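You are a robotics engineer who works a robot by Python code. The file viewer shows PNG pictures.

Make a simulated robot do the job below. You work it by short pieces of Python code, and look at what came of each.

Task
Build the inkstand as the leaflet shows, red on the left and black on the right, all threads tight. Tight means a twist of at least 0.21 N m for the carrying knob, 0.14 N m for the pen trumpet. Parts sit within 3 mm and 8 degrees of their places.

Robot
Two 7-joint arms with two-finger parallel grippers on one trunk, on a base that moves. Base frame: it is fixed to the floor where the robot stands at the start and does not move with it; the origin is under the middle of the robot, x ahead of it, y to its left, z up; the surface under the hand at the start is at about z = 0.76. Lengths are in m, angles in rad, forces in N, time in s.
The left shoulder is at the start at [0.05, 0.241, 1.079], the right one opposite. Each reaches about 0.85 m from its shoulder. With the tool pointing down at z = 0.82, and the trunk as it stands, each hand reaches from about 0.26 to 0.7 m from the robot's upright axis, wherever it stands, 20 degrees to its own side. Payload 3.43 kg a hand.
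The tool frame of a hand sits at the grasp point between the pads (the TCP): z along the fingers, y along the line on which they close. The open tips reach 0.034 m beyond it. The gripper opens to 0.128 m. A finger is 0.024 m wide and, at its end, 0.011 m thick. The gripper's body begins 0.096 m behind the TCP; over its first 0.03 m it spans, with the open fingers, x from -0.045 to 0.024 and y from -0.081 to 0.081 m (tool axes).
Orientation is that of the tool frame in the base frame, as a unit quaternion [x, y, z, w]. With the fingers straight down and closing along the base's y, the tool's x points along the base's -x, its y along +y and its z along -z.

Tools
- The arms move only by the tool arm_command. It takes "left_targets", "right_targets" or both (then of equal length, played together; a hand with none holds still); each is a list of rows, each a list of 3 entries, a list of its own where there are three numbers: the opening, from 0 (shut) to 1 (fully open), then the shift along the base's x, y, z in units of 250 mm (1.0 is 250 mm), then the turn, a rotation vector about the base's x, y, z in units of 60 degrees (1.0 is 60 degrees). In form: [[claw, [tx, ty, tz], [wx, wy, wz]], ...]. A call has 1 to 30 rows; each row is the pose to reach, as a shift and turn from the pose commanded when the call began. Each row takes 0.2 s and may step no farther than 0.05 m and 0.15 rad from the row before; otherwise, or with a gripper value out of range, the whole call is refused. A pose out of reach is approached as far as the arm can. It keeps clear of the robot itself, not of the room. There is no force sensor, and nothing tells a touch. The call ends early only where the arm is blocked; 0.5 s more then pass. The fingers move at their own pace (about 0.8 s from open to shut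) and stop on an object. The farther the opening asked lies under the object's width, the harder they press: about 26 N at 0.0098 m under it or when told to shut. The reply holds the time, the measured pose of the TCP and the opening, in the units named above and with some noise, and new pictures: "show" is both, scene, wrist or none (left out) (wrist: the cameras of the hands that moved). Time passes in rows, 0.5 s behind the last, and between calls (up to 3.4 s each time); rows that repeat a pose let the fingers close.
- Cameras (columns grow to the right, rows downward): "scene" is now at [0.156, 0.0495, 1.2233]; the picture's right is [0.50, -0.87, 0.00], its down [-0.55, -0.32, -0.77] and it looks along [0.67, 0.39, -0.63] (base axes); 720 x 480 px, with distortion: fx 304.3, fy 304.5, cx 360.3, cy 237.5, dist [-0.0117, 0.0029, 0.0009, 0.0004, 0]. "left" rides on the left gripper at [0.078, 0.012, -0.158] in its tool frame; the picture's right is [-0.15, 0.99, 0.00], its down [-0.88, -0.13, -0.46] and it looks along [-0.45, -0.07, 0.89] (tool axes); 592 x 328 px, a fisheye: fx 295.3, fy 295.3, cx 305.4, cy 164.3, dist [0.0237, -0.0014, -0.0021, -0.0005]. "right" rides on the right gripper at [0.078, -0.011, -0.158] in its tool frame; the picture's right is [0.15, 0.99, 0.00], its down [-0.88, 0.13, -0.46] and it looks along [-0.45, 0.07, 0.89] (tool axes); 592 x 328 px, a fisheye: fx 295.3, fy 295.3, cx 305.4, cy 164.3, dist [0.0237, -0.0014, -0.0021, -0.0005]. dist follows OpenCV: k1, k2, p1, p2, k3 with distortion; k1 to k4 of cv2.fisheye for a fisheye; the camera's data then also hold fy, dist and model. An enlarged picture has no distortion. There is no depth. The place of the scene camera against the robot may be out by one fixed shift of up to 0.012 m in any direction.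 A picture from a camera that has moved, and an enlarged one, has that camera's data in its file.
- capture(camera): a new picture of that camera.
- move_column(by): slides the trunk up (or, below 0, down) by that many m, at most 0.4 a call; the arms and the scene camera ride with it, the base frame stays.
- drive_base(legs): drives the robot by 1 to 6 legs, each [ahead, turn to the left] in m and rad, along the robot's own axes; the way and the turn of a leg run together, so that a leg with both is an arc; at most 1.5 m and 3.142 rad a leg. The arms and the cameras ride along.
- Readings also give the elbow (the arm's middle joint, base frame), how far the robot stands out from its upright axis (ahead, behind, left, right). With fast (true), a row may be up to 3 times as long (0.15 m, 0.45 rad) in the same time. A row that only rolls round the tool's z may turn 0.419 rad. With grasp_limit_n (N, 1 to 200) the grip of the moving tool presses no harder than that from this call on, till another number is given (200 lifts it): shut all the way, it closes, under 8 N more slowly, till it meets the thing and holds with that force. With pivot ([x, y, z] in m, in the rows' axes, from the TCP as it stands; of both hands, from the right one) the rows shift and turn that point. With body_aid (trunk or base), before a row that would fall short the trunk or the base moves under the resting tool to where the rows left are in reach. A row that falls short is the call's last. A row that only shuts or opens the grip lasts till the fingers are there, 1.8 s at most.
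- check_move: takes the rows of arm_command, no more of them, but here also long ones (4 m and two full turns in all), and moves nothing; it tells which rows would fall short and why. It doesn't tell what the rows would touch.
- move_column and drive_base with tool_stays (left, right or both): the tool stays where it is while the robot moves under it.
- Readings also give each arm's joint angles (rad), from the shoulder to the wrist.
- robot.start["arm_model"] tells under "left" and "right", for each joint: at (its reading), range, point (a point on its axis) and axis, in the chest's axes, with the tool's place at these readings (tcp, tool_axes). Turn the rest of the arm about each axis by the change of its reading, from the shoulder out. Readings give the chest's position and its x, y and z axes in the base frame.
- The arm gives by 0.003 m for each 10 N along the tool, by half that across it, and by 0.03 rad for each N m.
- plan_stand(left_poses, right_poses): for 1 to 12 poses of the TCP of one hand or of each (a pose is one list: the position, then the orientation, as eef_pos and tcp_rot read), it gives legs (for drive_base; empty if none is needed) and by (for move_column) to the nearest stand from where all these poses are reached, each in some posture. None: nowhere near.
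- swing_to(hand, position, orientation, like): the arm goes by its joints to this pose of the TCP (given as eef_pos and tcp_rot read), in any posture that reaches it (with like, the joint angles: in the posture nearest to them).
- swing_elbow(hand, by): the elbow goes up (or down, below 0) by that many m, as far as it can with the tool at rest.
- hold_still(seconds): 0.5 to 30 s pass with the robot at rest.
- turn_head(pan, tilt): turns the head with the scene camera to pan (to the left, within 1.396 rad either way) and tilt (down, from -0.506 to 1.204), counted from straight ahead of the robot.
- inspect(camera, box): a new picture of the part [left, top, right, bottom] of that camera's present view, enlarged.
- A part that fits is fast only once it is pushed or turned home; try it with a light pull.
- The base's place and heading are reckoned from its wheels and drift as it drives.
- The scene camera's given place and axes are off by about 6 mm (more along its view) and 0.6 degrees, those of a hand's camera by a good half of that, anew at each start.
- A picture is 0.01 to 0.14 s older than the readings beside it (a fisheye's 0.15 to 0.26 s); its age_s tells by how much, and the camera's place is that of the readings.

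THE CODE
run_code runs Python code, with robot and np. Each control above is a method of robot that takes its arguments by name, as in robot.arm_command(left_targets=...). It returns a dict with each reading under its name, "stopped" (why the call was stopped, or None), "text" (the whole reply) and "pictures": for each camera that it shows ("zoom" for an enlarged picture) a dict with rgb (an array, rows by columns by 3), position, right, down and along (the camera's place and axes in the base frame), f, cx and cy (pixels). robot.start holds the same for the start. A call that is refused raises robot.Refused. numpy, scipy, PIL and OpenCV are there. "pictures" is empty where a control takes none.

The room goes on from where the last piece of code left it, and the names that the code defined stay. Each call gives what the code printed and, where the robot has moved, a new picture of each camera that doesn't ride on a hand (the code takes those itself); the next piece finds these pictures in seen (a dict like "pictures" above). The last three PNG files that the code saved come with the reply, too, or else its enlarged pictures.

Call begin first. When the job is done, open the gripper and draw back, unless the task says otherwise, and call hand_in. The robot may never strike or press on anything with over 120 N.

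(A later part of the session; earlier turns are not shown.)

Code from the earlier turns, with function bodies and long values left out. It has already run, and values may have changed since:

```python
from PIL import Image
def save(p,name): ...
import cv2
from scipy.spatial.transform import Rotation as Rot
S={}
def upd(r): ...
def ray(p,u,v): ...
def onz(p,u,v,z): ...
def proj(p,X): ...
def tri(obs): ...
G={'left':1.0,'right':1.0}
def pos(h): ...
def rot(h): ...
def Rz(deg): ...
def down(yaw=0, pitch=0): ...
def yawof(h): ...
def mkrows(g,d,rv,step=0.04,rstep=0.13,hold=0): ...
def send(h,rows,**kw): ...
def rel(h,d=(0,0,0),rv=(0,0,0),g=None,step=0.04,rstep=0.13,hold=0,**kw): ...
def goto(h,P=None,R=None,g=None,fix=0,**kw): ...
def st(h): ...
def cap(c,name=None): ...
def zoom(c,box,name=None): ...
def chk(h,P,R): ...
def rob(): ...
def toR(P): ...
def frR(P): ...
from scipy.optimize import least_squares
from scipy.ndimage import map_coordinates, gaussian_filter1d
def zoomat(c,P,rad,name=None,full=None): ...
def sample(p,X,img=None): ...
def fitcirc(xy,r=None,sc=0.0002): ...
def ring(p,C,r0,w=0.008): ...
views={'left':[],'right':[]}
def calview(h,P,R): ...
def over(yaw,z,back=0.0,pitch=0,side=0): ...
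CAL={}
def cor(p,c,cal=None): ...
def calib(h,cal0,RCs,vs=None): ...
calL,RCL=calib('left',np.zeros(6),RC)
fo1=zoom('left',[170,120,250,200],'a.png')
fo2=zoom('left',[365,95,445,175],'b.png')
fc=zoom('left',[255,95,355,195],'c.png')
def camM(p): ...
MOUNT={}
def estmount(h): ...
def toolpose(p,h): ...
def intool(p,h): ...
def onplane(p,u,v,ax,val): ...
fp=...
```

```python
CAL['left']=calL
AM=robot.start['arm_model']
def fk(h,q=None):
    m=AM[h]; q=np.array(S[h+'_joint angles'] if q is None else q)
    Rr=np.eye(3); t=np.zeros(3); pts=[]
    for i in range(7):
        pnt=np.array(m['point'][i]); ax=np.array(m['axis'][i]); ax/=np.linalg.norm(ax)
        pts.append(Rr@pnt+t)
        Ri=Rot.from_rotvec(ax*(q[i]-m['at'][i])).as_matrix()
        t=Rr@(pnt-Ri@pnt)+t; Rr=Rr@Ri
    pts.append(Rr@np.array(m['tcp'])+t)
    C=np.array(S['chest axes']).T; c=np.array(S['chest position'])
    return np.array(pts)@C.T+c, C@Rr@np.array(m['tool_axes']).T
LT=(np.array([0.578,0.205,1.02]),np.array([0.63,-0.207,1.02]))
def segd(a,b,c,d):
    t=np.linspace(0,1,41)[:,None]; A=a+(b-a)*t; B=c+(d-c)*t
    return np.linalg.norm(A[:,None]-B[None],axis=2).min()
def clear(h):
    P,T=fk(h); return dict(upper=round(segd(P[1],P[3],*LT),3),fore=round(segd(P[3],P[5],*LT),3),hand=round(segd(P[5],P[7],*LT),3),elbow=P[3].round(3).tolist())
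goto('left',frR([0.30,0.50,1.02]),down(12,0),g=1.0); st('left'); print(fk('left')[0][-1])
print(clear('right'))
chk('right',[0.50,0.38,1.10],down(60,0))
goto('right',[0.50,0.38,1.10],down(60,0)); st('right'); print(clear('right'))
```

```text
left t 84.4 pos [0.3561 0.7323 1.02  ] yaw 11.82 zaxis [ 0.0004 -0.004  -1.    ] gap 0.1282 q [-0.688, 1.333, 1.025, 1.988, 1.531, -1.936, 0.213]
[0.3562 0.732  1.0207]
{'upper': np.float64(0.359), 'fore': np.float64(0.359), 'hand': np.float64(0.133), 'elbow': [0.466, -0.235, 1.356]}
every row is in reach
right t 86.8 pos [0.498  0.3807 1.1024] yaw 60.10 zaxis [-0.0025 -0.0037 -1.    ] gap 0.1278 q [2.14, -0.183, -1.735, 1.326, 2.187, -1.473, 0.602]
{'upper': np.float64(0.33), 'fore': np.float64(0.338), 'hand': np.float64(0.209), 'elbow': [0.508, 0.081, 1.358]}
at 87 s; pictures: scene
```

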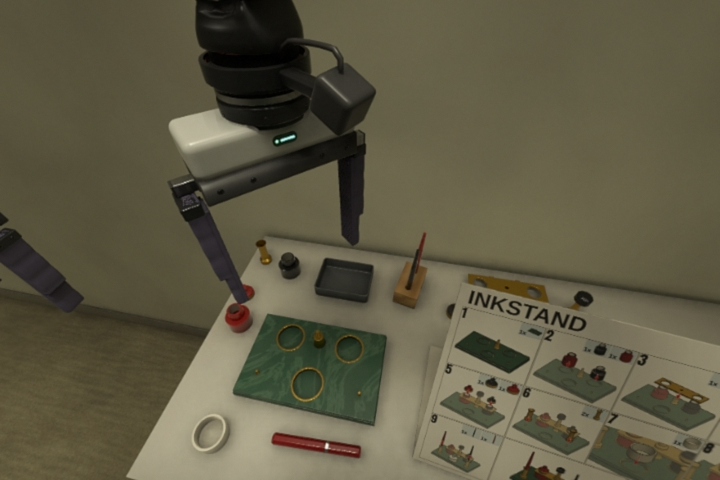

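```python
RC=[c.copy() for c in RCL]; ZP=RCL[0,2]; PC=np.mean(RC,0)
for a in [(60,1.03,0.05),(60,0.93,0.01),(12,0.95,0.01),(-40,0.95,0.01),(12,0.95,0.0,18),(12,0.90,0.0),(100,0.95,0.0,18),(140,0.95,0.01),(190,0.95,0.01),(120,0.92,0.0),(100,0.97,0.0,-12),(60,0.96,0.0)]:
    calview('right',*over(*a))
st('right'); print(clear('right'))
estmount('right')
calR,RCR=calib('right',np.zeros(6),RC)
go1=zoom('right',[170,95,250,175],'a.png'); go2=zoom('right',[360,120,440,200],'b.png')
rel('right',g=0.15,hold=4); st('right')
gc=zoom('right',[255,95,355,195],'c.png')
```

```text
60 [([0.4636, 0.3894], np.float64(0.0285), 120), ([0.5242, 0.4625], np.float64(0.0276), 120), ([0.5503, 0.3503], np.float64(0.0275), 120)]
60 [([0.4643, 0.3908], np.float64(0.0285), 102), ([0.525, 0.4638], np.float64(0.0276), 120), ([0.551, 0.3516], np.float64(0.0275), 120)]
12 [([0.4623, 0.3864], np.float64(0.0285), 106), ([0.5229, 0.4596], np.float64(0.0276), 120), ([0.549, 0.3472], np.float64(0.0276), 120)]
-40 [([0.4625, 0.3852], np.float64(0.0284), 94), ([0.5227, 0.4581], np.float64(0.0274), 120), ([0.5486, 0.3464], np.float64(0.0274), 120)]
12 [([0.464, 0.3871], np.float64(0.0285), 120), ([0.5246, 0.46], np.float64(0.0276), 120), ([0.5503, 0.3479], np.float64(0.0275), 120)]
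12 [([0.4642, 0.3875], np.float64(0.0284), 92), ([0.5247, 0.4604], np.float64(0.0276), 120), ([0.5506, 0.3485], np.float64(0.0275), 120)]
100 [([0.4612, 0.3916], np.float64(0.0286), 120), ([0.522, 0.4649], np.float64(0.0276), 113), ([0.5479, 0.3524], np.float64(0.0275), 120)]
140 [([0.46, 0.391], np.float64(0.0285), 120), ([0.5206, 0.4641], np.float64(0.0276), 120), ([0.5465, 0.3519], np.float64(0.0274), 103)]
-170 [([0.4571, 0.3894], np.float64(0.0286), 120), ([0.5179, 0.4625], np.float64(0.0275), 101), ([0.5437, 0.35], np.float64(0.0275), 120)]
120 [([0.4606, 0.3924], np.float64(0.0285), 120), ([0.521, 0.4653], np.float64(0.0275), 120), ([0.5481, 0.3544], np.float64(0.0262), 60)]
short [0.5098 0.4097 0.9332]
114 [([0.4615, 0.3925], np.float64(0.0285), 108), ([0.5221, 0.4654], np.float64(0.0276), 120), ([0.5495, 0.3539], np.float64(0.026), 72)]
60 [([0.4649, 0.3902], np.float64(0.0285), 81), ([0.5257, 0.4633], np.float64(0.0277), 120), ([0.5515, 0.3508], np.float64(0.0275), 120)]
right t 114.3 pos [0.5122 0.3987 0.9596] yaw 59.85 zaxis [-0.0003  0.0045 -1.    ] gap 0.1278 q [1.735, -0.223, -1.752, 1.328, 1.78, -1.398, 0.693]
{'upper': np.float64(0.228), 'fore': np.float64(0.21), 'hand': np.float64(0.204), 'elbow': [0.542, 0.102, 1.243]}
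[[ 0.1458 -0.8805 -0.4511]
 [ 0.9893  0.1296  0.0669]
 [-0.0005 -0.4561  0.89  ]] [ 0.0781 -0.0113 -0.1578] [0.0009 0.0009 0.001 ]
33 rms mm 0.5744325868801465 [-0.0063  0.0013  0.0033  0.0016 -0.0048 -0.0034] [0.4602 0.3884 0.7814 0.5217 0.4621 0.7814 0.5474 0.3485 0.7814]
34 rms mm 0.5720747593136286 [-0.0066  0.0011  0.0028  0.0017 -0.0049 -0.0037] [0.4601 0.3884 0.7813 0.5217 0.4622 0.7813 0.5475 0.3485 0.7813]
34 rms mm 0.5714153138256155 [-0.0066  0.001   0.0028  0.0018 -0.0049 -0.0037] [0.4601 0.3884 0.7813 0.5217 0.4622 0.7813 0.5475 0.3485 0.7813]
0 [[0.09, -0.05], [-0.04, 0.01], [0.01, 0.05]]
1 [[0.47, 0.47], [0.51, 0.75], [0.61, 0.47]]
2 [[-1.91, -0.89], [-1.82, -0.62], [-1.61, -0.82]]
3 [[0.57, 0.27], [0.06, -0.01], [0.28, 0.57]]
4 [[-0.0, -0.18], [-0.04, -0.37], [-0.37, 0.07]]
5 [[-0.31, 0.06], [-0.22, 0.14], [-0.23, 0.14]]
6 [[-0.69, 0.08], [-0.81, 0.24], [-0.57, -0.03]]
7 [[0.44, -0.77], [0.39, -0.81], [0.62, -0.68]]
8 [[-0.4, -0.28], [-0.08, -0.21], [-0.12, -0.37]]
9 [[-0.06, 0.33], [-0.25, 0.21], [0.02, 0.47]]
10 [[0.47, 0.31], [0.4, 0.23]]
11 [[1.08, 0.08], [0.99, -0.21]]
right t 116.3 pos [0.5122 0.3987 0.9596] yaw 59.85 zaxis [-0.0003  0.0045 -1.    ] gap 0.0191 q [1.735, -0.223, -1.752, 1.328, 1.78, -1.398, 0.693]
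at 116 s; pictures: scene, a.png, b.png, c.png
```

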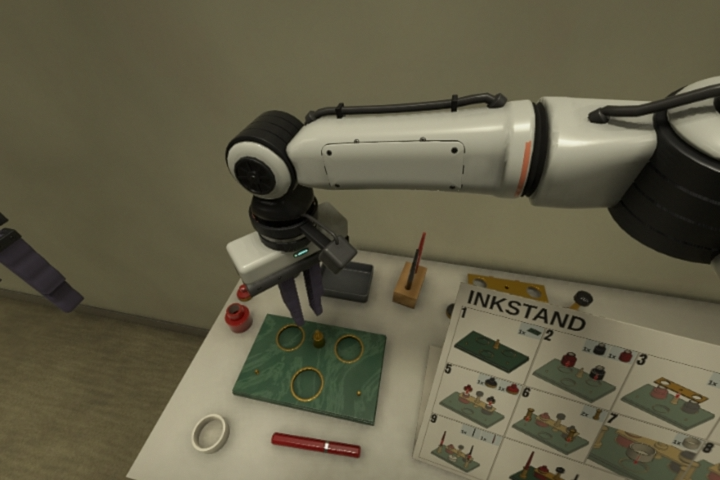

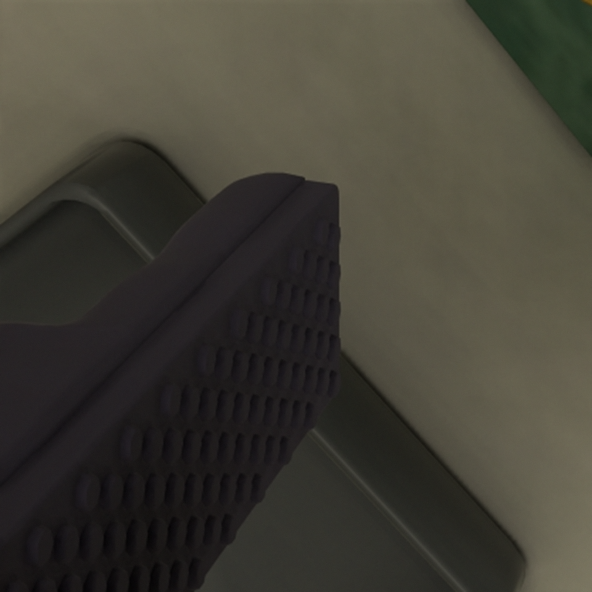

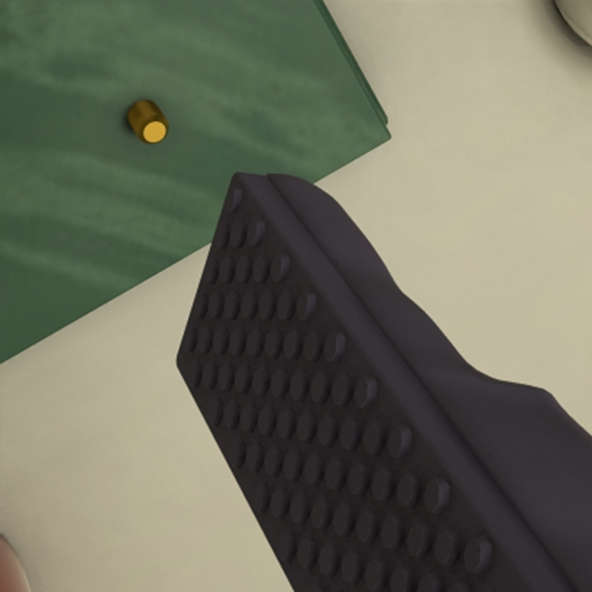

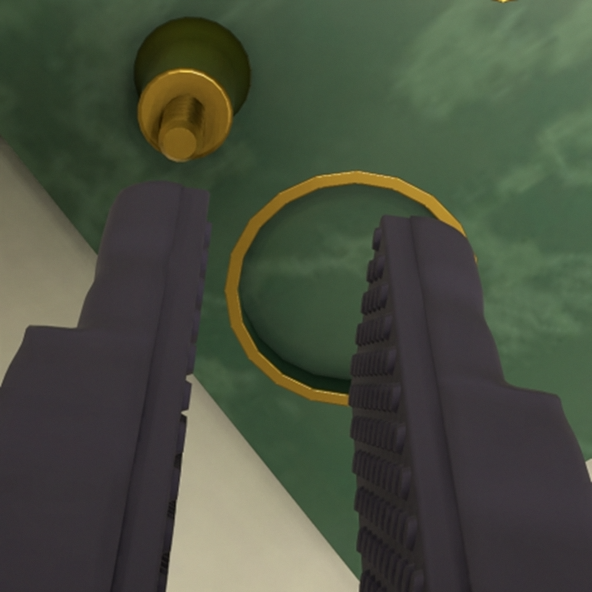

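```python
gp=[(go1,338,185,-0.0639),(go1,336,375,-0.0639),(go2,235,173,0.0639),(go2,177,362,0.0639),(gc,209,190,-0.00955),(gc,383,215,0.00955)]
for p_,u,v,y in gp: print(onplane(intool(cor(p_,'right',calR),'right'),u,v,2,0.034),y)
sg=[1,-1,1,-1,1,1]
OBS=[]
for h,cal,RCs in(('left',calL,RCL),('right',calR,RCR)):
    for i,z in enumerate(views[h]):
        zc=cor(z,h,cal)
        for j,C in enumerate(RCs):
            o=ring(zc,C,0.028)
            if o is not None and o[2]>90: OBS.append((h,i,j,proj(zc,o[0])[0]))
nL=len(views['left']); nV=nL+len(views['right'])
def fj(a,ret=False):
    cal={'left':a[:6],'right':a[6:12]}; Cs=np.c_[a[12:18].reshape(3,2),np.ones(3)*a[18]]; fa,fb,fcz=a[19:22]
    dv=a[22:].reshape(nV,6); out=[]; pc={}
    for h,i,j,uv in OBS:
        k=i+(nL if h=='right' else 0)
        if k not in pc:
            q=cor(views[h][i],h,cal[h]); q['position']=q['position']+dv[k,:3]; Rr=Rot.from_rotvec(dv[k,3:]).as_matrix()
            for n in('right','down','along'): q[n]=Rr@q[n]
            pc[k]=q
        out.append((onz(pc[k],*uv,a[18])-Cs[j])[:2]/0.00012)
    o2=[]
    for h,L in(('left',fp),('right',gp)):
        for (p_,u,v,y),s_ in zip(L,sg):
            X=onplane(intool(cor(p_,h,cal[h]),h),u,v,2,fcz); o2.append((X[:2]-[s_*fa,y+np.sign(y)*fb])/0.0003)
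    if ret: return np.array(out),np.array(o2),dv
    return np.r_[np.concatenate(out),np.concatenate(o2),a[:3]/0.007,a[3:6]/0.004,a[6:9]/0.007,a[9:12]/0.004,(fa-0.0115)/0.001,(fb-0.0008)/0.0004,(fcz-0.034)/0.001,dv[:,:3].ravel()/0.0007,dv[:,3:].ravel()/0.001]
a0=np.r_[calL,calR,RCR[:,:2].ravel(),0.782,0.0115,0.0008,0.034,np.zeros(nV*6)]
s=least_squares(fj,a0,x_scale=1e-3,max_nfev=8)
print(s.x[:6],s.x[6:12],s.x[12:22]); o1,o2,dv=fj(s.x,True); print(o1.std(),o2.round(1),dv.std(0))
print(np.sqrt(np.diag(np.linalg.inv(s.jac.T@s.jac)))[:22])
```

```text
[ 0.013  -0.0648  0.034 ] -0.0639
[-0.0089 -0.0651  0.034 ] -0.0639
[0.0127 0.0655 0.034 ] 0.0639
[-0.0107  0.0656  0.034 ] 0.0639
[ 0.013  -0.0103  0.034 ] -0.00955
[0.0129 0.0108 0.034 ] 0.00955
[-0.0006  0.0028  0.0049  0.0027 -0.0015 -0.007 ] [-0.0005 -0.0001  0.0009  0.0016 -0.0026 -0.0015] [0.4613 0.3883 0.5222 0.4615 0.548  0.3489 0.7824 0.0115 0.0008 0.0341]
0.2826307410229427 [[ 0.1  0.3]
 [-4.3 -0.6]
 [ 0.7 -0.5]
 [ 2.2 -1.1]
 [-0.   0.9]
 [ 0.7  0.3]
 [-0.3  0.3]
 [ 3.6 -0.5]
 [-0.6  0.4]
 [-1.2  0.7]
 [ 0.1 -0.2]
 [-0.3  0.6]] [0.0006 0.0006 0.0004 0.0004 0.0004 0.0003]
[0.0016 0.0015 0.0014 0.0004 0.0006 0.0009 0.0015 0.0015 0.0014 0.0004 0.0005 0.0009 0.0002 0.0002 0.0002 0.0003 0.0002 0.0002 0.0009 0.0001 0.0002
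 0.0008]
at 116 s; pictures: none, as the robot has not moved
```

```python
CAL['left']=s.x[:6].copy(); CAL['right']=s.x[6:12].copy()
RC=[np.r_[c,s.x[18]] for c in s.x[12:18].reshape(3,2)]; ZP=s.x[18]; PC=np.mean(RC,0)
def shifted(q,dp,dr=(0,0,0)):
    q=dict(q); q['position']=q['position']+np.array(dp); Rr=Rot.from_rotvec(dr).as_matrix()
    for n in('right','down','along'): q[n]=Rr@q[n]
    return q
VL=[shifted(cor(z,'left'),dv[k,:3],dv[k,3:]) for k,z in enumerate(views['left'])]
VR=[shifted(cor(z,'right'),dv[k+nL,:3],dv[k+nL,3:]) for k,z in enumerate(views['right'])]
SL=tri([(VL[2],307,15),(VL[3],75,108),(VL[8],530,153),(VL[10],572,311)]); print(SL)
SR=tri([(VL[2],61,433),(VL[3],206,548),(VL[4],357,567),(VL[8],26,270),(VL[9],239,46),(VL[10],127,106)]); print(SR)
SC=tri([(VL[2],339,384),(VL[3],338,343),(VL[4],304,319),(VL[8],316,434),(VL[9],254,410),(VL[10],284,422)]); print(SC)
print(tri([(VL[2],337,369),(VL[3],336,330),(VL[4],304,308),(VL[8],312,407),(VL[9],256,395),(VL[10],284,407)]))
print('corner',tri([(VL[8],74,488),(VL[3],462,549),(VL[4],586,401)]))
mid=(RC[1]+RC[2])/2; ey=(RC[1]-RC[2]); print(np.linalg.norm(ey)); ey/=np.linalg.norm(ey); ex=np.cross(ey,[0,0,1]); PYAW=np.degrees(np.arctan2(ex[1],ex[0])); print(PYAW,mid)
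for X in (RC[0],SL[0],SR[0],SC[0]): print((X-mid)@ex,(X-mid)@ey,X[2])
for j in range(3): print([round(o[1],5) for v in VL+VR if (o:=ring(v,RC[j],0.028)) is not None and o[2]>115])
def rect(p,C,rad,n=600,yaw=None):
    yaw=PYAW if yaw is None else yaw
    a=np.radians(yaw); e1=np.array([np.cos(a),np.sin(a),0]); e2=np.array([-np.sin(a),np.cos(a),0])
    t=np.linspace(rad,-rad,n); X=np.array(C)+t[:,None,None]*e1+t[None,:,None]*e2
    return np.nan_to_num(sample(p,X)).astype(np.uint8)
Image.fromarray(np.hstack([rect(VR[5],RC[1],0.03),rect(VR[6],RC[0],0.03)])).save('a.png')
save(VR[6],'b.png')
```

```text
(array([0.4409, 0.4777, 0.7911]), [0.0003, 0.0002, 0.0003, 0.0002])
(array([0.4819, 0.2991, 0.7916]), [0.0002, 0.0003, 0.0001, 0.0002, 0.0003, 0.0002])
(array([0.535 , 0.4052, 0.8254]), [0.0001, 0.0004, 0.0005, 0.0003, 0.0003, 0.0005])
(array([0.5352, 0.4052, 0.8081]), [0.0002, 0.0003, 0.0002, 0.0003, 0.0001, 0.0005])
corner (array([0.6008, 0.296 , 0.7818]), [0.0006, 0.0006, 0.0012])
0.11552382473306899
12.92209063469712 [0.5351 0.4052 0.7824]
-0.07570936748306423 8.405406643562723e-06 0.7824062790399118
-0.07566551101745209 0.09168415451171472 0.7910565252610567
-0.07559322745715287 -0.0915080124322267 0.7916147320722969
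-0.0001139060820644205 -2.03137718527499e-05 0.8253712458613502
[np.float64(0.02848), np.float64(0.02853), np.float64(0.02859), np.float64(0.02855), np.float64(0.02853), np.float64(0.02855), np.float64(0.02858), np.float64(0.02858), np.float64(0.02863), np.float64(0.02865), np.float64(0.02863), np.float64(0.02867)]
[np.float64(0.02762), np.float64(0.02761), np.float64(0.02756), np.float64(0.02751), np.float64(0.02746), np.float64(0.02763), np.float64(0.02764), np.float64(0.02762), np.float64(0.02764), np.float64(0.0277), np.float64(0.0277), np.float64(0.02761), np.float64(0.02768), np.float64(0.0277), np.float64(0.0277), np.float64(0.02769), np.float64(0.02769), np.float64(0.02772)]
[np.float64(0.02761), np.float64(0.02757), np.float64(0.02762), np.float64(0.02763), np.float64(0.02755), np.float64(0.02764), np.float64(0.02766), np.float64(0.02758), np.float64(0.02755), np.float64(0.02752), np.float64(0.0276), np.float64(0.02759), np.float64(0.02767), np.float64(0.02762), np.float64(0.02762), np.float64(0.02765), np.float64(0.02754), np.float64(0.02757), np.float64(0.02758)]
at 116 s; pictures: a.png, b.png
```

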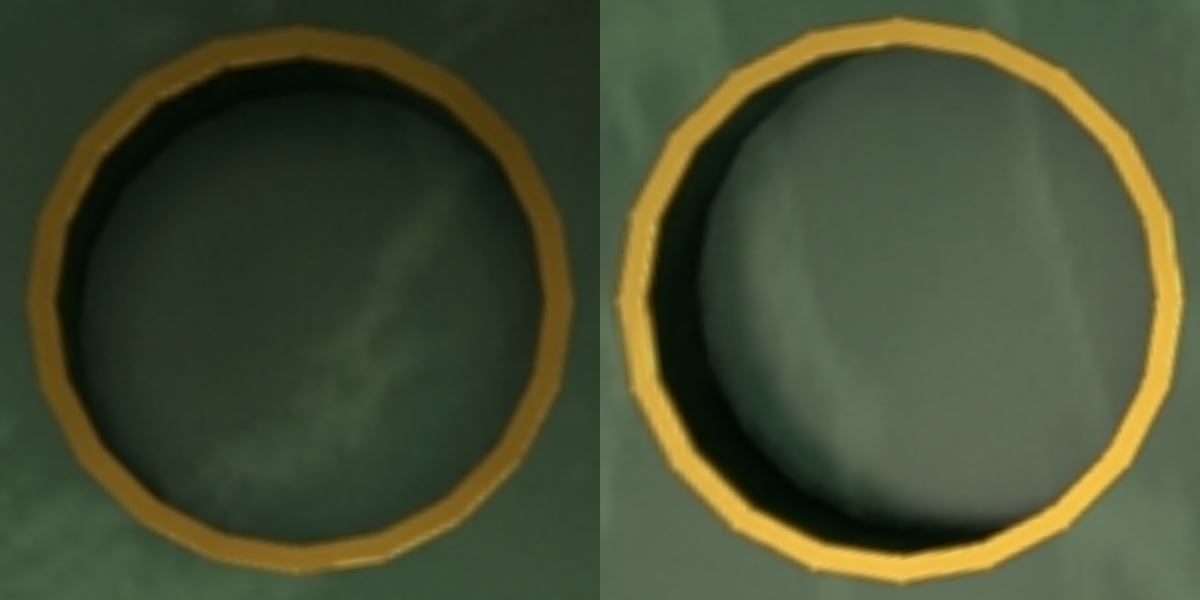

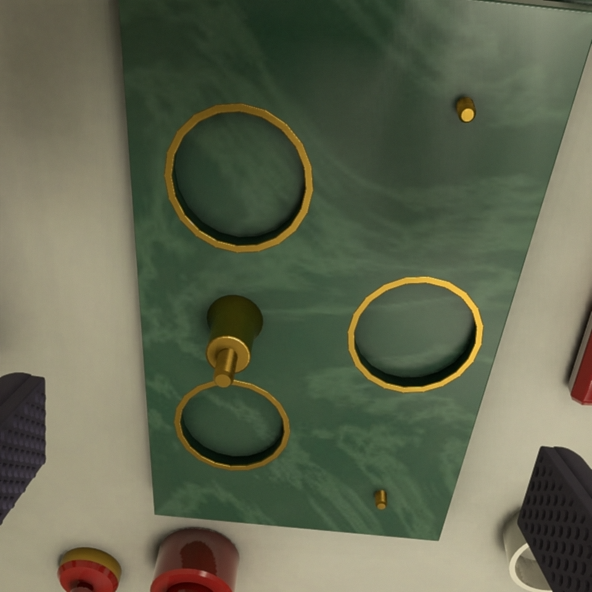

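```python
PM=dict(mid=mid.copy(),ex=ex.copy(),ey=ey.copy())
def plate(a,b,z=None): 
    P=PM['mid']+a*PM['ex']+b*PM['ey']
    if z is not None: P[2]=z
    return P
goto('right',[0.50,0.38,1.13],down(60,0),g=1.0)
goto('right',frR([0.33,-0.25,1.15]),down(20,0)); st('right')
def look(h,P,rad,name=None):
    upd(robot.hold_still(seconds=0.5))
    z=zoomat(h,P,rad,name); return cor(z,h)
goto('left',[0.53,0.585,0.94],down(12,0),hold=1); st('left')
w1=look('left',[0.53,0.59,0.78],0.07,'a.png')
goto('left',[0.50,0.62,0.94],down(-60,15),hold=1); st('left')
w2=look('left',[0.53,0.59,0.78],0.07,'b.png')
```

```text
right t 120.5 pos [0.5446 0.0069 1.1526] yaw 20.15 zaxis [-0.0059 -0.001  -1.    ] gap 0.1277 q [2.126, 1.042, -1.51, 2.103, 2.11, -1.88, 1.023]
left t 122.6 pos [0.5297 0.5853 0.94  ] yaw 11.82 zaxis [-0.0038 -0.0024 -1.    ] gap 0.1282 q [-0.941, 2.21, 0.67, 1.855, 1.845, -1.134, 0.682]
left t 125.7 pos [0.4998 0.6191 0.94  ] yaw -59.77 zaxis [ 0.128  -0.2267 -0.9655] gap 0.1282 q [-0.841, 1.85, 0.627, 1.881, 1.887, -1.115, -0.852]
at 126 s; pictures: scene, a.png, b.png
```

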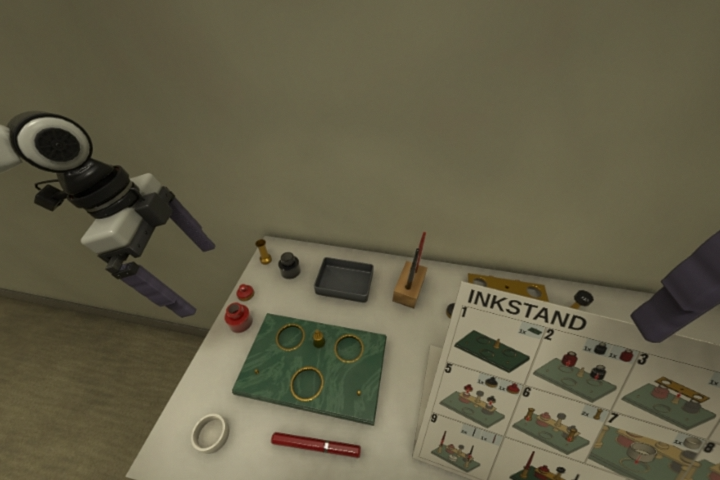

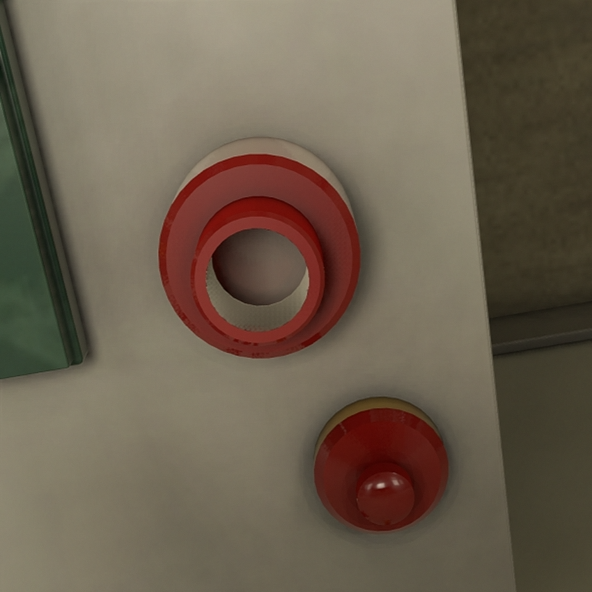

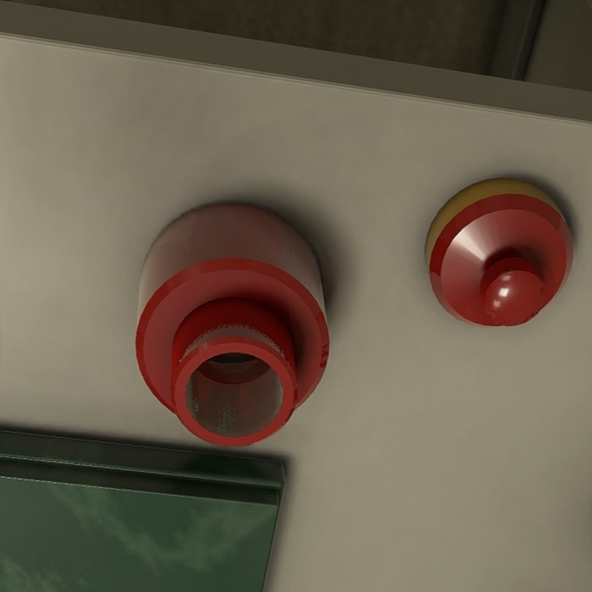

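```python
def circfit(obs,z=None,r=None,xy=None,z0=0.79):
    """obs: list of (picture,[(u,v),...]); horizontal circle"""
    P=np.array([onz(p,u,v,z0 if z is None else z) for p,L in obs for u,v in L])
    a0=np.r_[P[:,:2].mean(0),z0,np.linalg.norm(P[:,:2]-P[:,:2].mean(0),axis=1).mean()]
    def un(a):
        a=a.copy()
        if z is not None:a[2]=z
        if r is not None:a[3]=r
        if xy is not None:a[:2]=xy[:2]
        return a
    def f(a):
        b=un(a); return np.array([np.linalg.norm(onz(p,u,v,b[2])[:2]-b[:2])-b[3] for p,L in obs for u,v in L])
    s=least_squares(f,a0,x_scale=1e-3); return un(s.x),round(float(np.abs(s.fun).max()*1000),2)
def circ(C,r,n=72,T=None):
    t=np.linspace(0,2*np.pi,n,endpoint=False); D=np.c_[np.cos(t),np.sin(t),0*t]*r
    return np.array(C,float)[:3]+(D if T is None else D@T.T)
def overlay(p,items,name,scale=1.5,crop=None):
    im=cv2.resize(p['rgb'],None,fx=scale,fy=scale,interpolation=cv2.INTER_CUBIC)
    cols=[(0,255,0),(0,255,255),(255,0,255),(80,120,255),(255,255,255),(255,128,0)]
    for i,X in enumerate(items):
        for q in proj(p,X):
            if np.all(np.abs(q)<5000): cv2.circle(im,(int(round(((q[0]+0.5)*scale-0.5)*16)),int(round(((q[1]+0.5)*scale-0.5)*16))),14,cols[i%6],-1,cv2.LINE_AA,4)
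    if name: Image.fromarray(im).save(name)
    return im
a,e=circfit([(w1,[(205,280),(309,280),(258,228),(257,331)]),(w2,[(187,394),(283,394),(235,352),(235,436)])]); print('neck in',a,e); RW=a
print('neck out',circfit([(w1,[(191,280),(258,342),(325,275)]),(w2,[(174,394),(235,446),(296,394)])],z=a[2]))
b,e=circfit([(w1,[(158,256),(360,256),(260,358),(260,153)]),(w2,[(135,345),(329,345),(230,258)])]); print('shoulder',b,e)
c,e=circfit([(w1,[(260,137)]),(w2,[(228,203)])],r=b[3],xy=a,z0=0.76); print('bottom',c,e)
d,e=circfit([(w1,[(314,468),(448,468),(381,531),(381,407)]),(w2,[(430,262),(573,258),(500,194)])],z0=0.77); print('lid',d,e)
k,e=circfit([(w1,[(356,497),(414,497),(385,526)]),(w2,[(482,295),(545,292),(513,326)])],z0=0.78); print('lidknob',k,e)
print('lidbottom',circfit([(w1,[(381,397)]),(w2,[(497,178)])],r=d[3],xy=d,z0=0.76))
overlay(w2,[circ(a,a[3]),circ(b,b[3]),circ(c,c[3]),circ(d,d[3]),circ(k,k[3])],'a.png');
```

```text
neck in [0.5166 0.5803 0.8103 0.0115] 1.09
neck out (array([0.5167, 0.5806, 0.8103, 0.0145]), 1.53)
shoulder [0.5165 0.5804 0.7882 0.0241] 0.96
bottom [0.5166 0.5803 0.7581 0.0241] 0.82
lid [0.5775 0.6164 0.7649 0.0184] 1.14
lidknob [0.5777 0.6162 0.7848 0.0077] 0.71
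lidbottom (array([0.5775, 0.6164, 0.7557, 0.0184]), 0.73)
at 126 s; pictures: a.png
```

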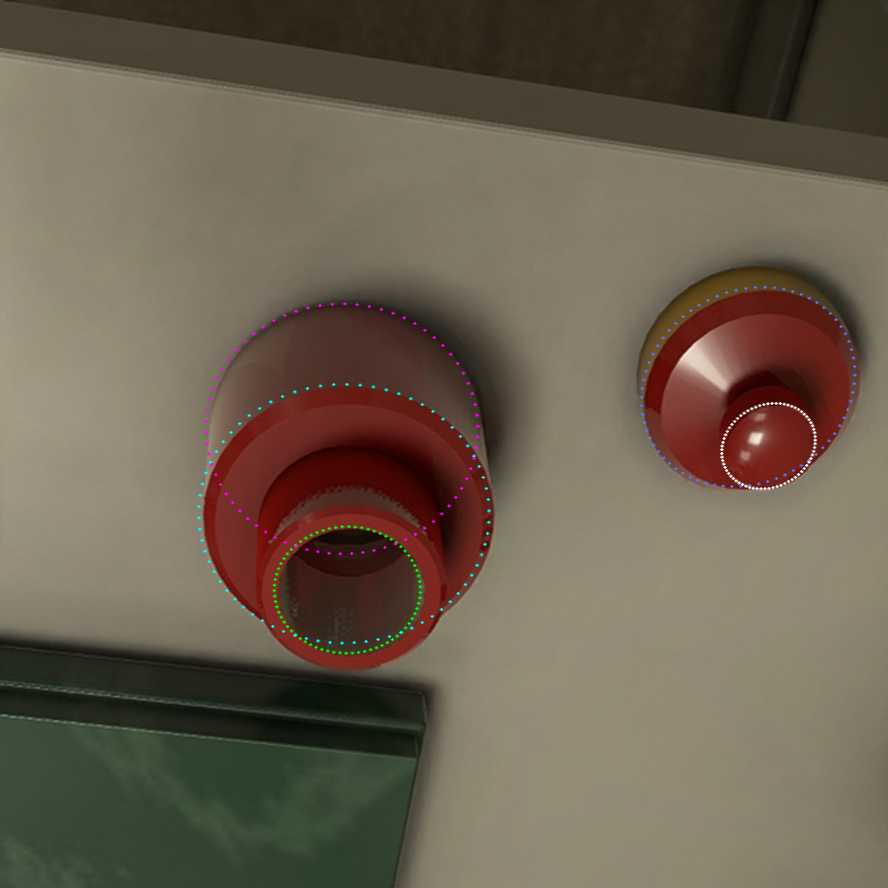

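```python
def edgefit(p,C,r,w=0.0015,free_r=False,arc=None,T=None,thr=0.8,sig=1.5,pol=0,show=False,n=120):
    """fit the centre (in the circle's plane) of a circle by colour edges; arc=(deg0,deg1) about the circle's axis"""
    C=np.array(C[:3],float); T=np.eye(3) if T is None else T
    th=np.linspace(0,2*np.pi,n,endpoint=False) if arc is None else np.radians(np.concatenate([np.linspace(a,b,max(8,int(abs(b-a)/360*n))) for a,b in np.reshape(arc,(-1,2))]))
    for it in range(3):
        rs=np.arange(r-w,r+w,0.00005)
        L=np.stack([np.outer(np.cos(th),rs),np.outer(np.sin(th),rs),np.zeros((len(th),len(rs)))],-1)
        v=sample(p,C+L@T.T); bad=np.isnan(v).any((1,2))
        d=gaussian_filter1d(np.nan_to_num(v),sig*2,axis=1,order=1,mode='nearest')
        g=np.linalg.norm(d,axis=2) if pol==0 else pol*d.sum(2)/1.7; g[bad]=0
        k=g.argmax(1); ok=(g.max(1)>thr)&(k>1)&(k<len(rs)-2)
        if ok.sum()<8: return None
        xy=L[np.arange(len(th)),k][ok][:,:2]
        if free_r: s=least_squares(lambda a:np.linalg.norm(xy-a[:2],axis=1)-a[2],[0,0,r],loss='cauchy',f_scale=0.00012,x_scale=1e-3); r=s.x[2]
        else: s=least_squares(lambda a:np.linalg.norm(xy-a[:2],axis=1)-r,[0,0],loss='cauchy',f_scale=0.00012,x_scale=1e-3)
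        C=C+T@np.r_[s.x[:2],0]; w=max(w*0.6,0.0005)
    return C,round(float(r),5),'%d/%d'%((np.abs(s.fun)<0.0002).sum(),len(th))
def gapg(w): return w/0.128
YAW=12.9
goto('left',[0.5166,0.5803,0.94],down(YAW),g=gapg(0.068))
goto('left',[0.5166,0.5803,0.86],down(YAW),hold=1); st('left')
w3=look('left',[0.5166,0.5803,0.79],0.045)
o=edgefit(w3,RW[:3],0.0115,free_r=True); print(o)
o2=edgefit(w3,[*o[0][:2],0.789],0.024,free_r=True); print(o2)
overlay(w3,[circ(o[0],o[1]),circ(o2[0],o2[1]),circ([*o[0][:2],0.759],0.024)],'a.png');
print(toolpose(w3,'left')[0])
```

```text
left t 129.8 pos [0.5179 0.5788 0.8594] yaw 12.86 zaxis [-0.0015 -0.0042 -1.    ] gap 0.0681 q [-1.079, 2.281, 0.552, 1.862, 1.749, -0.892, 0.777]
(array([0.5168, 0.5804, 0.8103]), 0.01159, '119/120')
(array([0.5166, 0.5805, 0.789 ]), 0.02416, '112/120')
[0.5187 0.5785 0.8601]
at 130 s; pictures: scene, a.png
```

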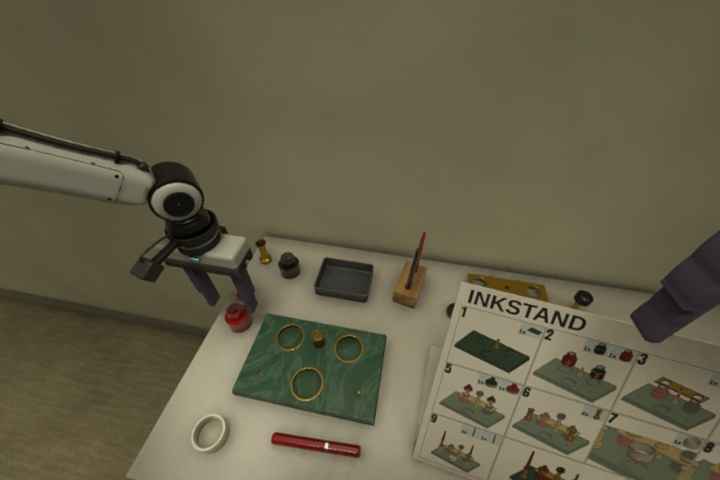

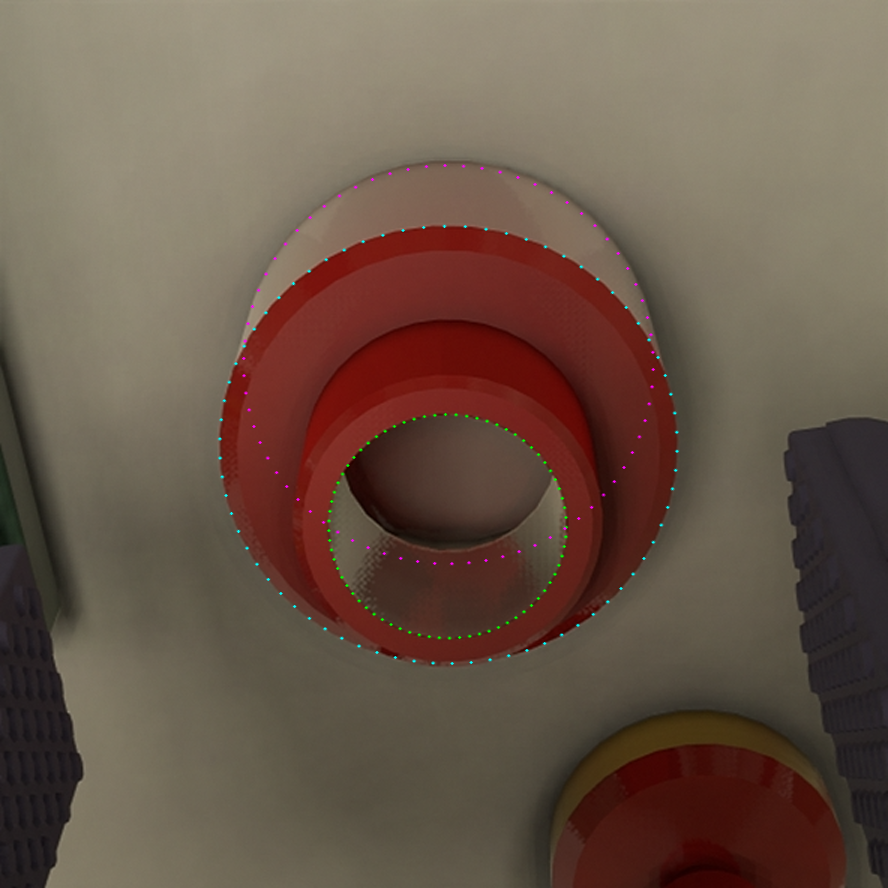

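```python
def tp(h):
    return toolpose(cap(h),h)
def go(h,P=None,R=None,g=None,hold=1,**kw):
    """like goto, but from the camera-derived tool pose"""
    o,T=tp(h)
    d=np.zeros(3) if P is None else np.array(P,float)-o
    rv=np.zeros(3) if R is None else (R*Rot.from_matrix(T).inv()).as_rotvec()
    r=rel(h,d,rv,g,hold=hold,**kw)
    if 'out of reach' in r['text']: print('SHORT',[l for l in r['text'].split('\n') if 'out of reach' in l])
    return r
def st2(h):
    o,T=tp(h); print(h,'t',S['time'],'cam-tcp',o,'read',pos(h),'fk',fk(h)[0][-1],'yaw %.2f'%np.degrees(np.arctan2(-T[0,1],T[1,1])),'z',T[:2,2],'gap',S[h+'_finger_gap'],'q',S[h+'_joint angles']); return o,T
go('left',[0.5167,0.5804,0.835],down(YAW)); st2('left')
w4=look('left',[0.5166,0.5803,0.79],0.045)
o=edgefit(w4,RW[:3],0.0115,free_r=True); print(o, o[0]-toolpose(w4,'left')[0])
d=o[0]-toolpose(w4,'left')[0]; d[2]=0.807-toolpose(w4,'left')[0][2]
rel('left',d,step=0.015,hold=1); st2('left')
w5=look('left',[0.5166,0.5803,0.79],0.05,'a.png')
o=edgefit(w5,RW[:3],0.0115,free_r=True); print(o, o[0]-toolpose(w5,'left')[0])
```

```text
left t 131.0 cam-tcp [0.5159 0.5812 0.8349] read [0.5167 0.5814 0.834 ] fk [0.5157 0.5821 0.8359] yaw 12.75 z [-0.0043  0.0024] gap 0.0681 q [-1.143, 2.306, 0.541, 1.834, 1.714, -0.838, 0.796]
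(array([0.5152, 0.5808, 0.8103]), 0.01157, '119/120') [-0.0006 -0.0003 -0.0247]
left t 132.4 cam-tcp [0.5157 0.5822 0.8051] read [0.5172 0.5802 0.8063] fk [0.5155 0.5812 0.8051] yaw 12.79 z [-0.0061  0.0045] gap 0.0681 q [-1.161, 2.419, 0.417, 1.796, 1.777, -0.681, 0.792]
(array([0.5163, 0.5803, 0.8103]), 0.01236, '39/120') [ 0.0006 -0.0017  0.0051]
at 133 s; pictures: scene, a.png
```

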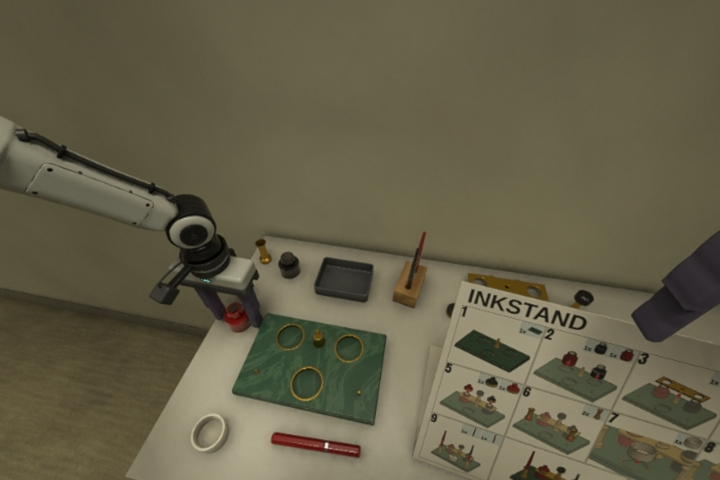

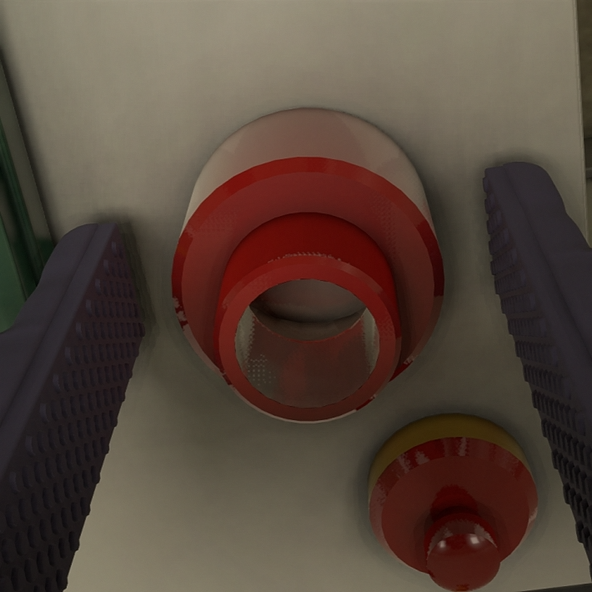

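```python
from scipy.ndimage import gaussian_filter
def arcs(arc,n):
    return np.linspace(0,2*np.pi,n,endpoint=False) if arc is None else np.radians(np.concatenate([np.linspace(a,b,max(8,int(abs(b-a)/360*n))) for a,b in np.reshape(arc,(-1,2))]))
def coarse(p,C,circles,rng=0.004,T=None,stp=0.0003):
    """search the centre in the circles' plane; circles: (dz,r,arc)"""
    T=np.eye(3) if T is None else T; im=gaussian_filter(p['rgb'].astype(float),(1,1,0))
    g=np.arange(-rng,rng+1e-9,stp); GX,GY=np.meshgrid(g,g,indexing='ij'); off=np.stack([GX.ravel(),GY.ravel(),0*GX.ravel()],1)
    sc=np.zeros(len(off))
    for dz,r,arc in circles:
        th=arcs(arc,48); U=np.c_[np.cos(th),np.sin(th),0*th]
        v=[sample(p,np.array(C[:3])+(off[:,None]+U[None]*(r+e)+[0,0,dz])@T.T,im) for e in(-0.0003,0.0003)]
        sc+=np.sqrt(np.nan_to_num(np.linalg.norm(v[0]-v[1],axis=2))).sum(1)
    return np.array(C[:3])+T@off[sc.argmax()]
def findc(p,C,r,rng=0.004,arc=None,T=None,**kw):
    c=coarse(p,C,[(0,r,arc)],rng,T); return edgefit(p,c,r,w=0.0009,arc=arc,T=T,**kw)
o=findc(w5,RW[:3],0.01158,free_r=True); print(o, o[0]-toolpose(w5,'left')[0])
o2=findc(w5,[*o[0][:2],0.789],0.0241,free_r=True,arc=(80,290)); print(o2, o2[0]-toolpose(w5,'left')[0])
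overlay(w5,[circ(o[0],o[1]),circ(o2[0],o2[1]),circ([*o[0][:2],0.759],0.024)],'a.png');
```

```text
(array([0.5152, 0.582 , 0.8103]), 0.01154, '119/120') [-0.0005 -0.      0.0051]
(array([0.5149, 0.582 , 0.789 ]), 0.02404, '70/70') [-0.0008  0.     -0.0163]
at 133 s; pictures: a.png
```

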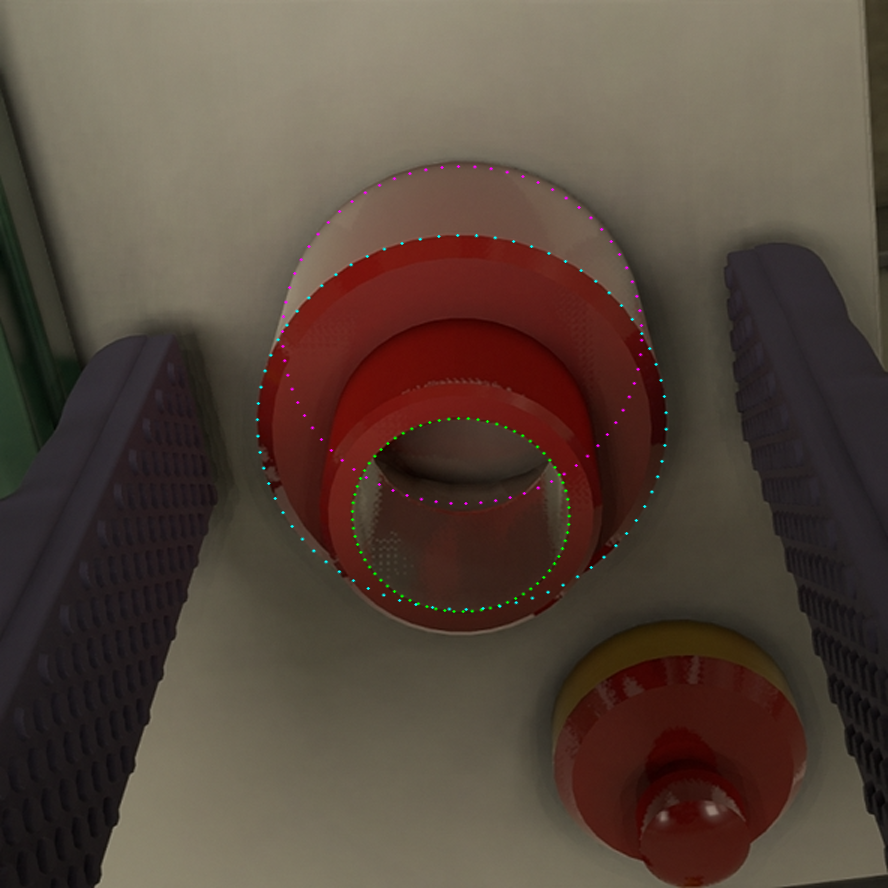

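```python
def grip(h,n=None,g=0.0):
    G[h]=g; kw={} if n is None else dict(grasp_limit_n=n)
    r=send(h,[[g,[0,0,0],[0,0,0]]]*3,**kw); print('gap',S[h+'_finger_gap']); return r
grip('left',15)
w6=look('left',[0.5166,0.5803,0.79],0.05); o6,T6=toolpose(w6,'left')
rel('left',[0,0,0.045],step=0.015,hold=1); st2('left')
w7=look('left',[0.5166,0.5803,0.835],0.05); o7,T7=toolpose(w7,'left')
FL=np.diag([-1.,1,-1])
def heldwell(p,h,ztop,c0=(0,0)):
    q=intool(p,h)
    a=findc(q,[*c0,ztop],0.01156,free_r=True,T=FL); b=findc(q,[*a[0][:2],ztop+0.0213],0.02405,free_r=True,arc=(75,285),T=FL,rng=0.002)
    c=findc(q,[*b[0][:2],ztop+0.0525],0.02405,arc=(130,230),T=FL,rng=0.0015)
    print(a,b,c); return q,a,b,c
q,a,b,c=heldwell(w6,'left',-0.0051)
q,a,b,c=heldwell(w7,'left',-0.0051)
overlay(q,[circ(a[0],a[1]),circ(b[0],b[1]),circ(c[0],0.02405)],'a.png');
```

```text
gap 0.0462
left t 137.0 cam-tcp [0.515  0.5822 0.8512] read [0.5156 0.5813 0.8516] fk [0.5154 0.5821 0.8509] yaw 12.79 z [-0.002   0.0034] gap 0.0462 q [-1.025, 2.37, 0.419, 1.861, 1.822, -0.78, 0.757]
(array([ 0.0005, -0.0002, -0.0051]), 0.01152, '115/120') (array([ 0.0008, -0.0002,  0.0162]), 0.02403, '61/70') (array([0.0006, 0.0002, 0.0474]), 0.02405, '30/33')
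(array([ 0.0005, -0.0002, -0.0051]), 0.01153, '120/120') (array([ 0.0007, -0.0002,  0.0162]), 0.0241, '57/70') (array([ 0.0005, -0.0003,  0.0474]), 0.02405, '32/33')
at 137 s; pictures: scene, a.png
```

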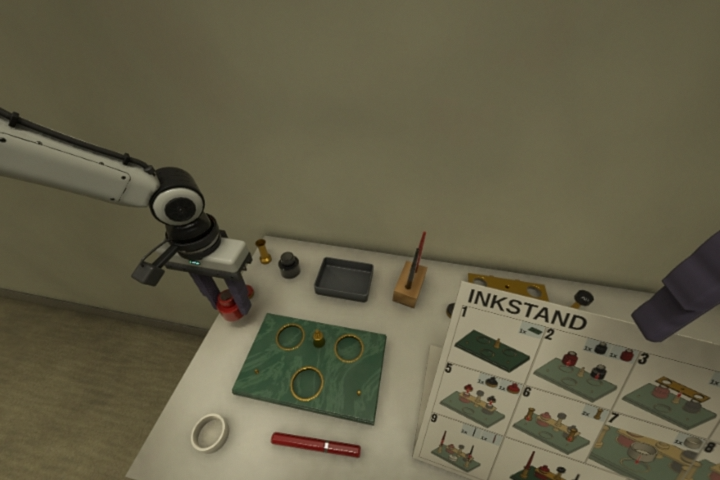

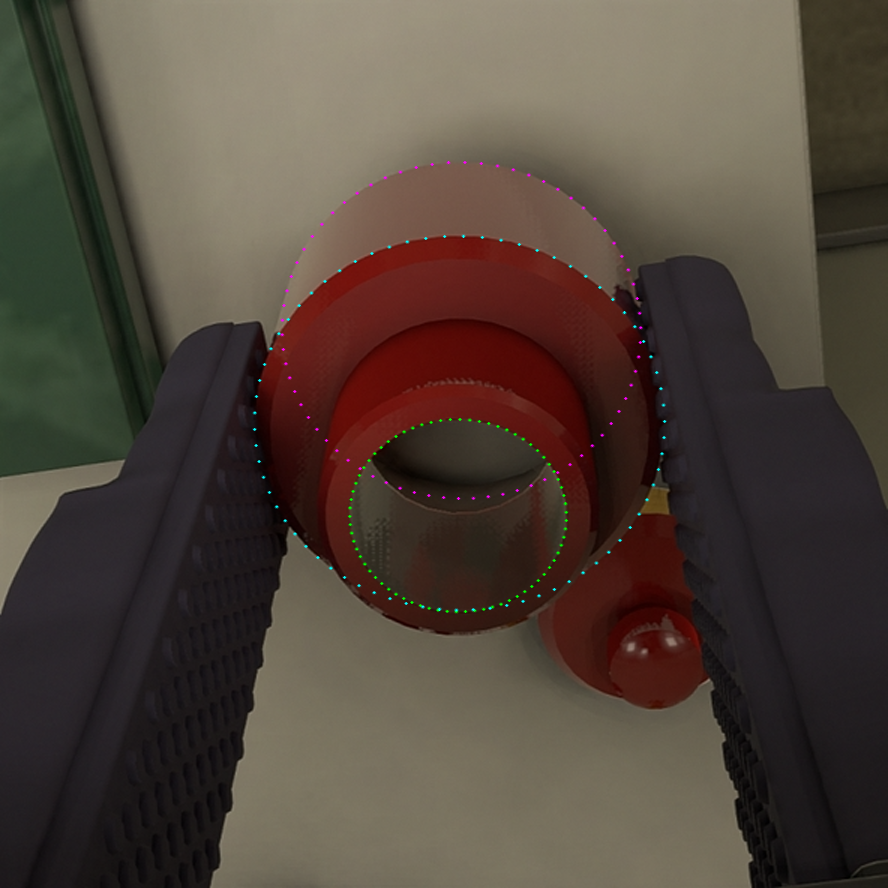

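```python
RAB=[(-0.07567,0),(0,0.05776),(0,-0.05776)]
def poly(th): # radius of a 20-gon with vertex radius 1
    s_=np.pi/10; return np.cos(s_/2)/np.cos((th%s_)-s_/2)
def ringpts(p,j,R,w,pol,n=120):
    C=plate(*RAB[j]); th=np.linspace(0,2*np.pi,n,endpoint=False)+0.026; e=np.arange(-w,w,0.00005)
    U=np.outer(np.cos(th),PM['ex'])+np.outer(np.sin(th),PM['ey'])
    X=C+U[:,None]*(R*poly(th)[:,None]+e[None])[...,None]
    v=sample(p,X); bad=np.isnan(v).any((1,2)); v=np.nan_to_num(v)
    Y=v[...,0]-0.5*v[...,1]-0.5*v[...,2]
    g=pol*gaussian_filter1d(Y,3,axis=1,order=1,mode='nearest'); g[bad]=0
    k=g.argmax(1); ii=np.arange(n); ok=(g.max(1)>0.6)&(k>2)&(k<len(e)-3)
    kin=np.clip(k+pol*14,0,len(e)-1); vi=v[ii,kin]
    ok&=(vi[:,0]>vi[:,2]*1.35)&(vi[:,1]>vi[:,0]*0.55)&(vi[:,0]>vi[:,1])
    return X[ii,k][ok],th[ok]
for j in range(3):
    for R,pol in((0.0275,-1),(0.0245,1)):
        R+=0.001*(j==0); out=[]
        for v in VL+VR:
            X,th=ringpts(v,j,R,0.0012,pol)
            if len(X)>100: out.append(np.median(np.linalg.norm(X-plate(*RAB[j]),axis=1)/poly(th)))
        print(j,pol,len(out),np.mean(out),np.std(out))
go('left',[*(RC[1][:2]),0.851],down(YAW),step=0.025); st2('left')
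w8=look('left',plate(-0.03,0.03),0.1,'a.png')
```

```text
0 -1 13 0.028341227795758508 5.52525023637917e-05
0 1 15 0.02555377651210472 4.400439490639296e-05
1 -1 21 0.027405251483279092 9.124760346180108e-05
1 1 22 0.024544619057844642 6.702054233268101e-05
2 -1 20 0.027391544418463837 5.60208047890919e-05
2 1 20 0.024547895483638314 5.102092379487718e-05
left t 139.2 cam-tcp [0.5224 0.4606 0.8526] read [0.5204 0.4604 0.8528] fk [0.5205 0.4611 0.853 ] yaw 12.75 z [ 0.0022 -0.0055] gap 0.0462 q [-1.161, 2.562, 0.653, 1.969, 1.677, -0.819, 1.19]
at 140 s; pictures: scene, a.png
```

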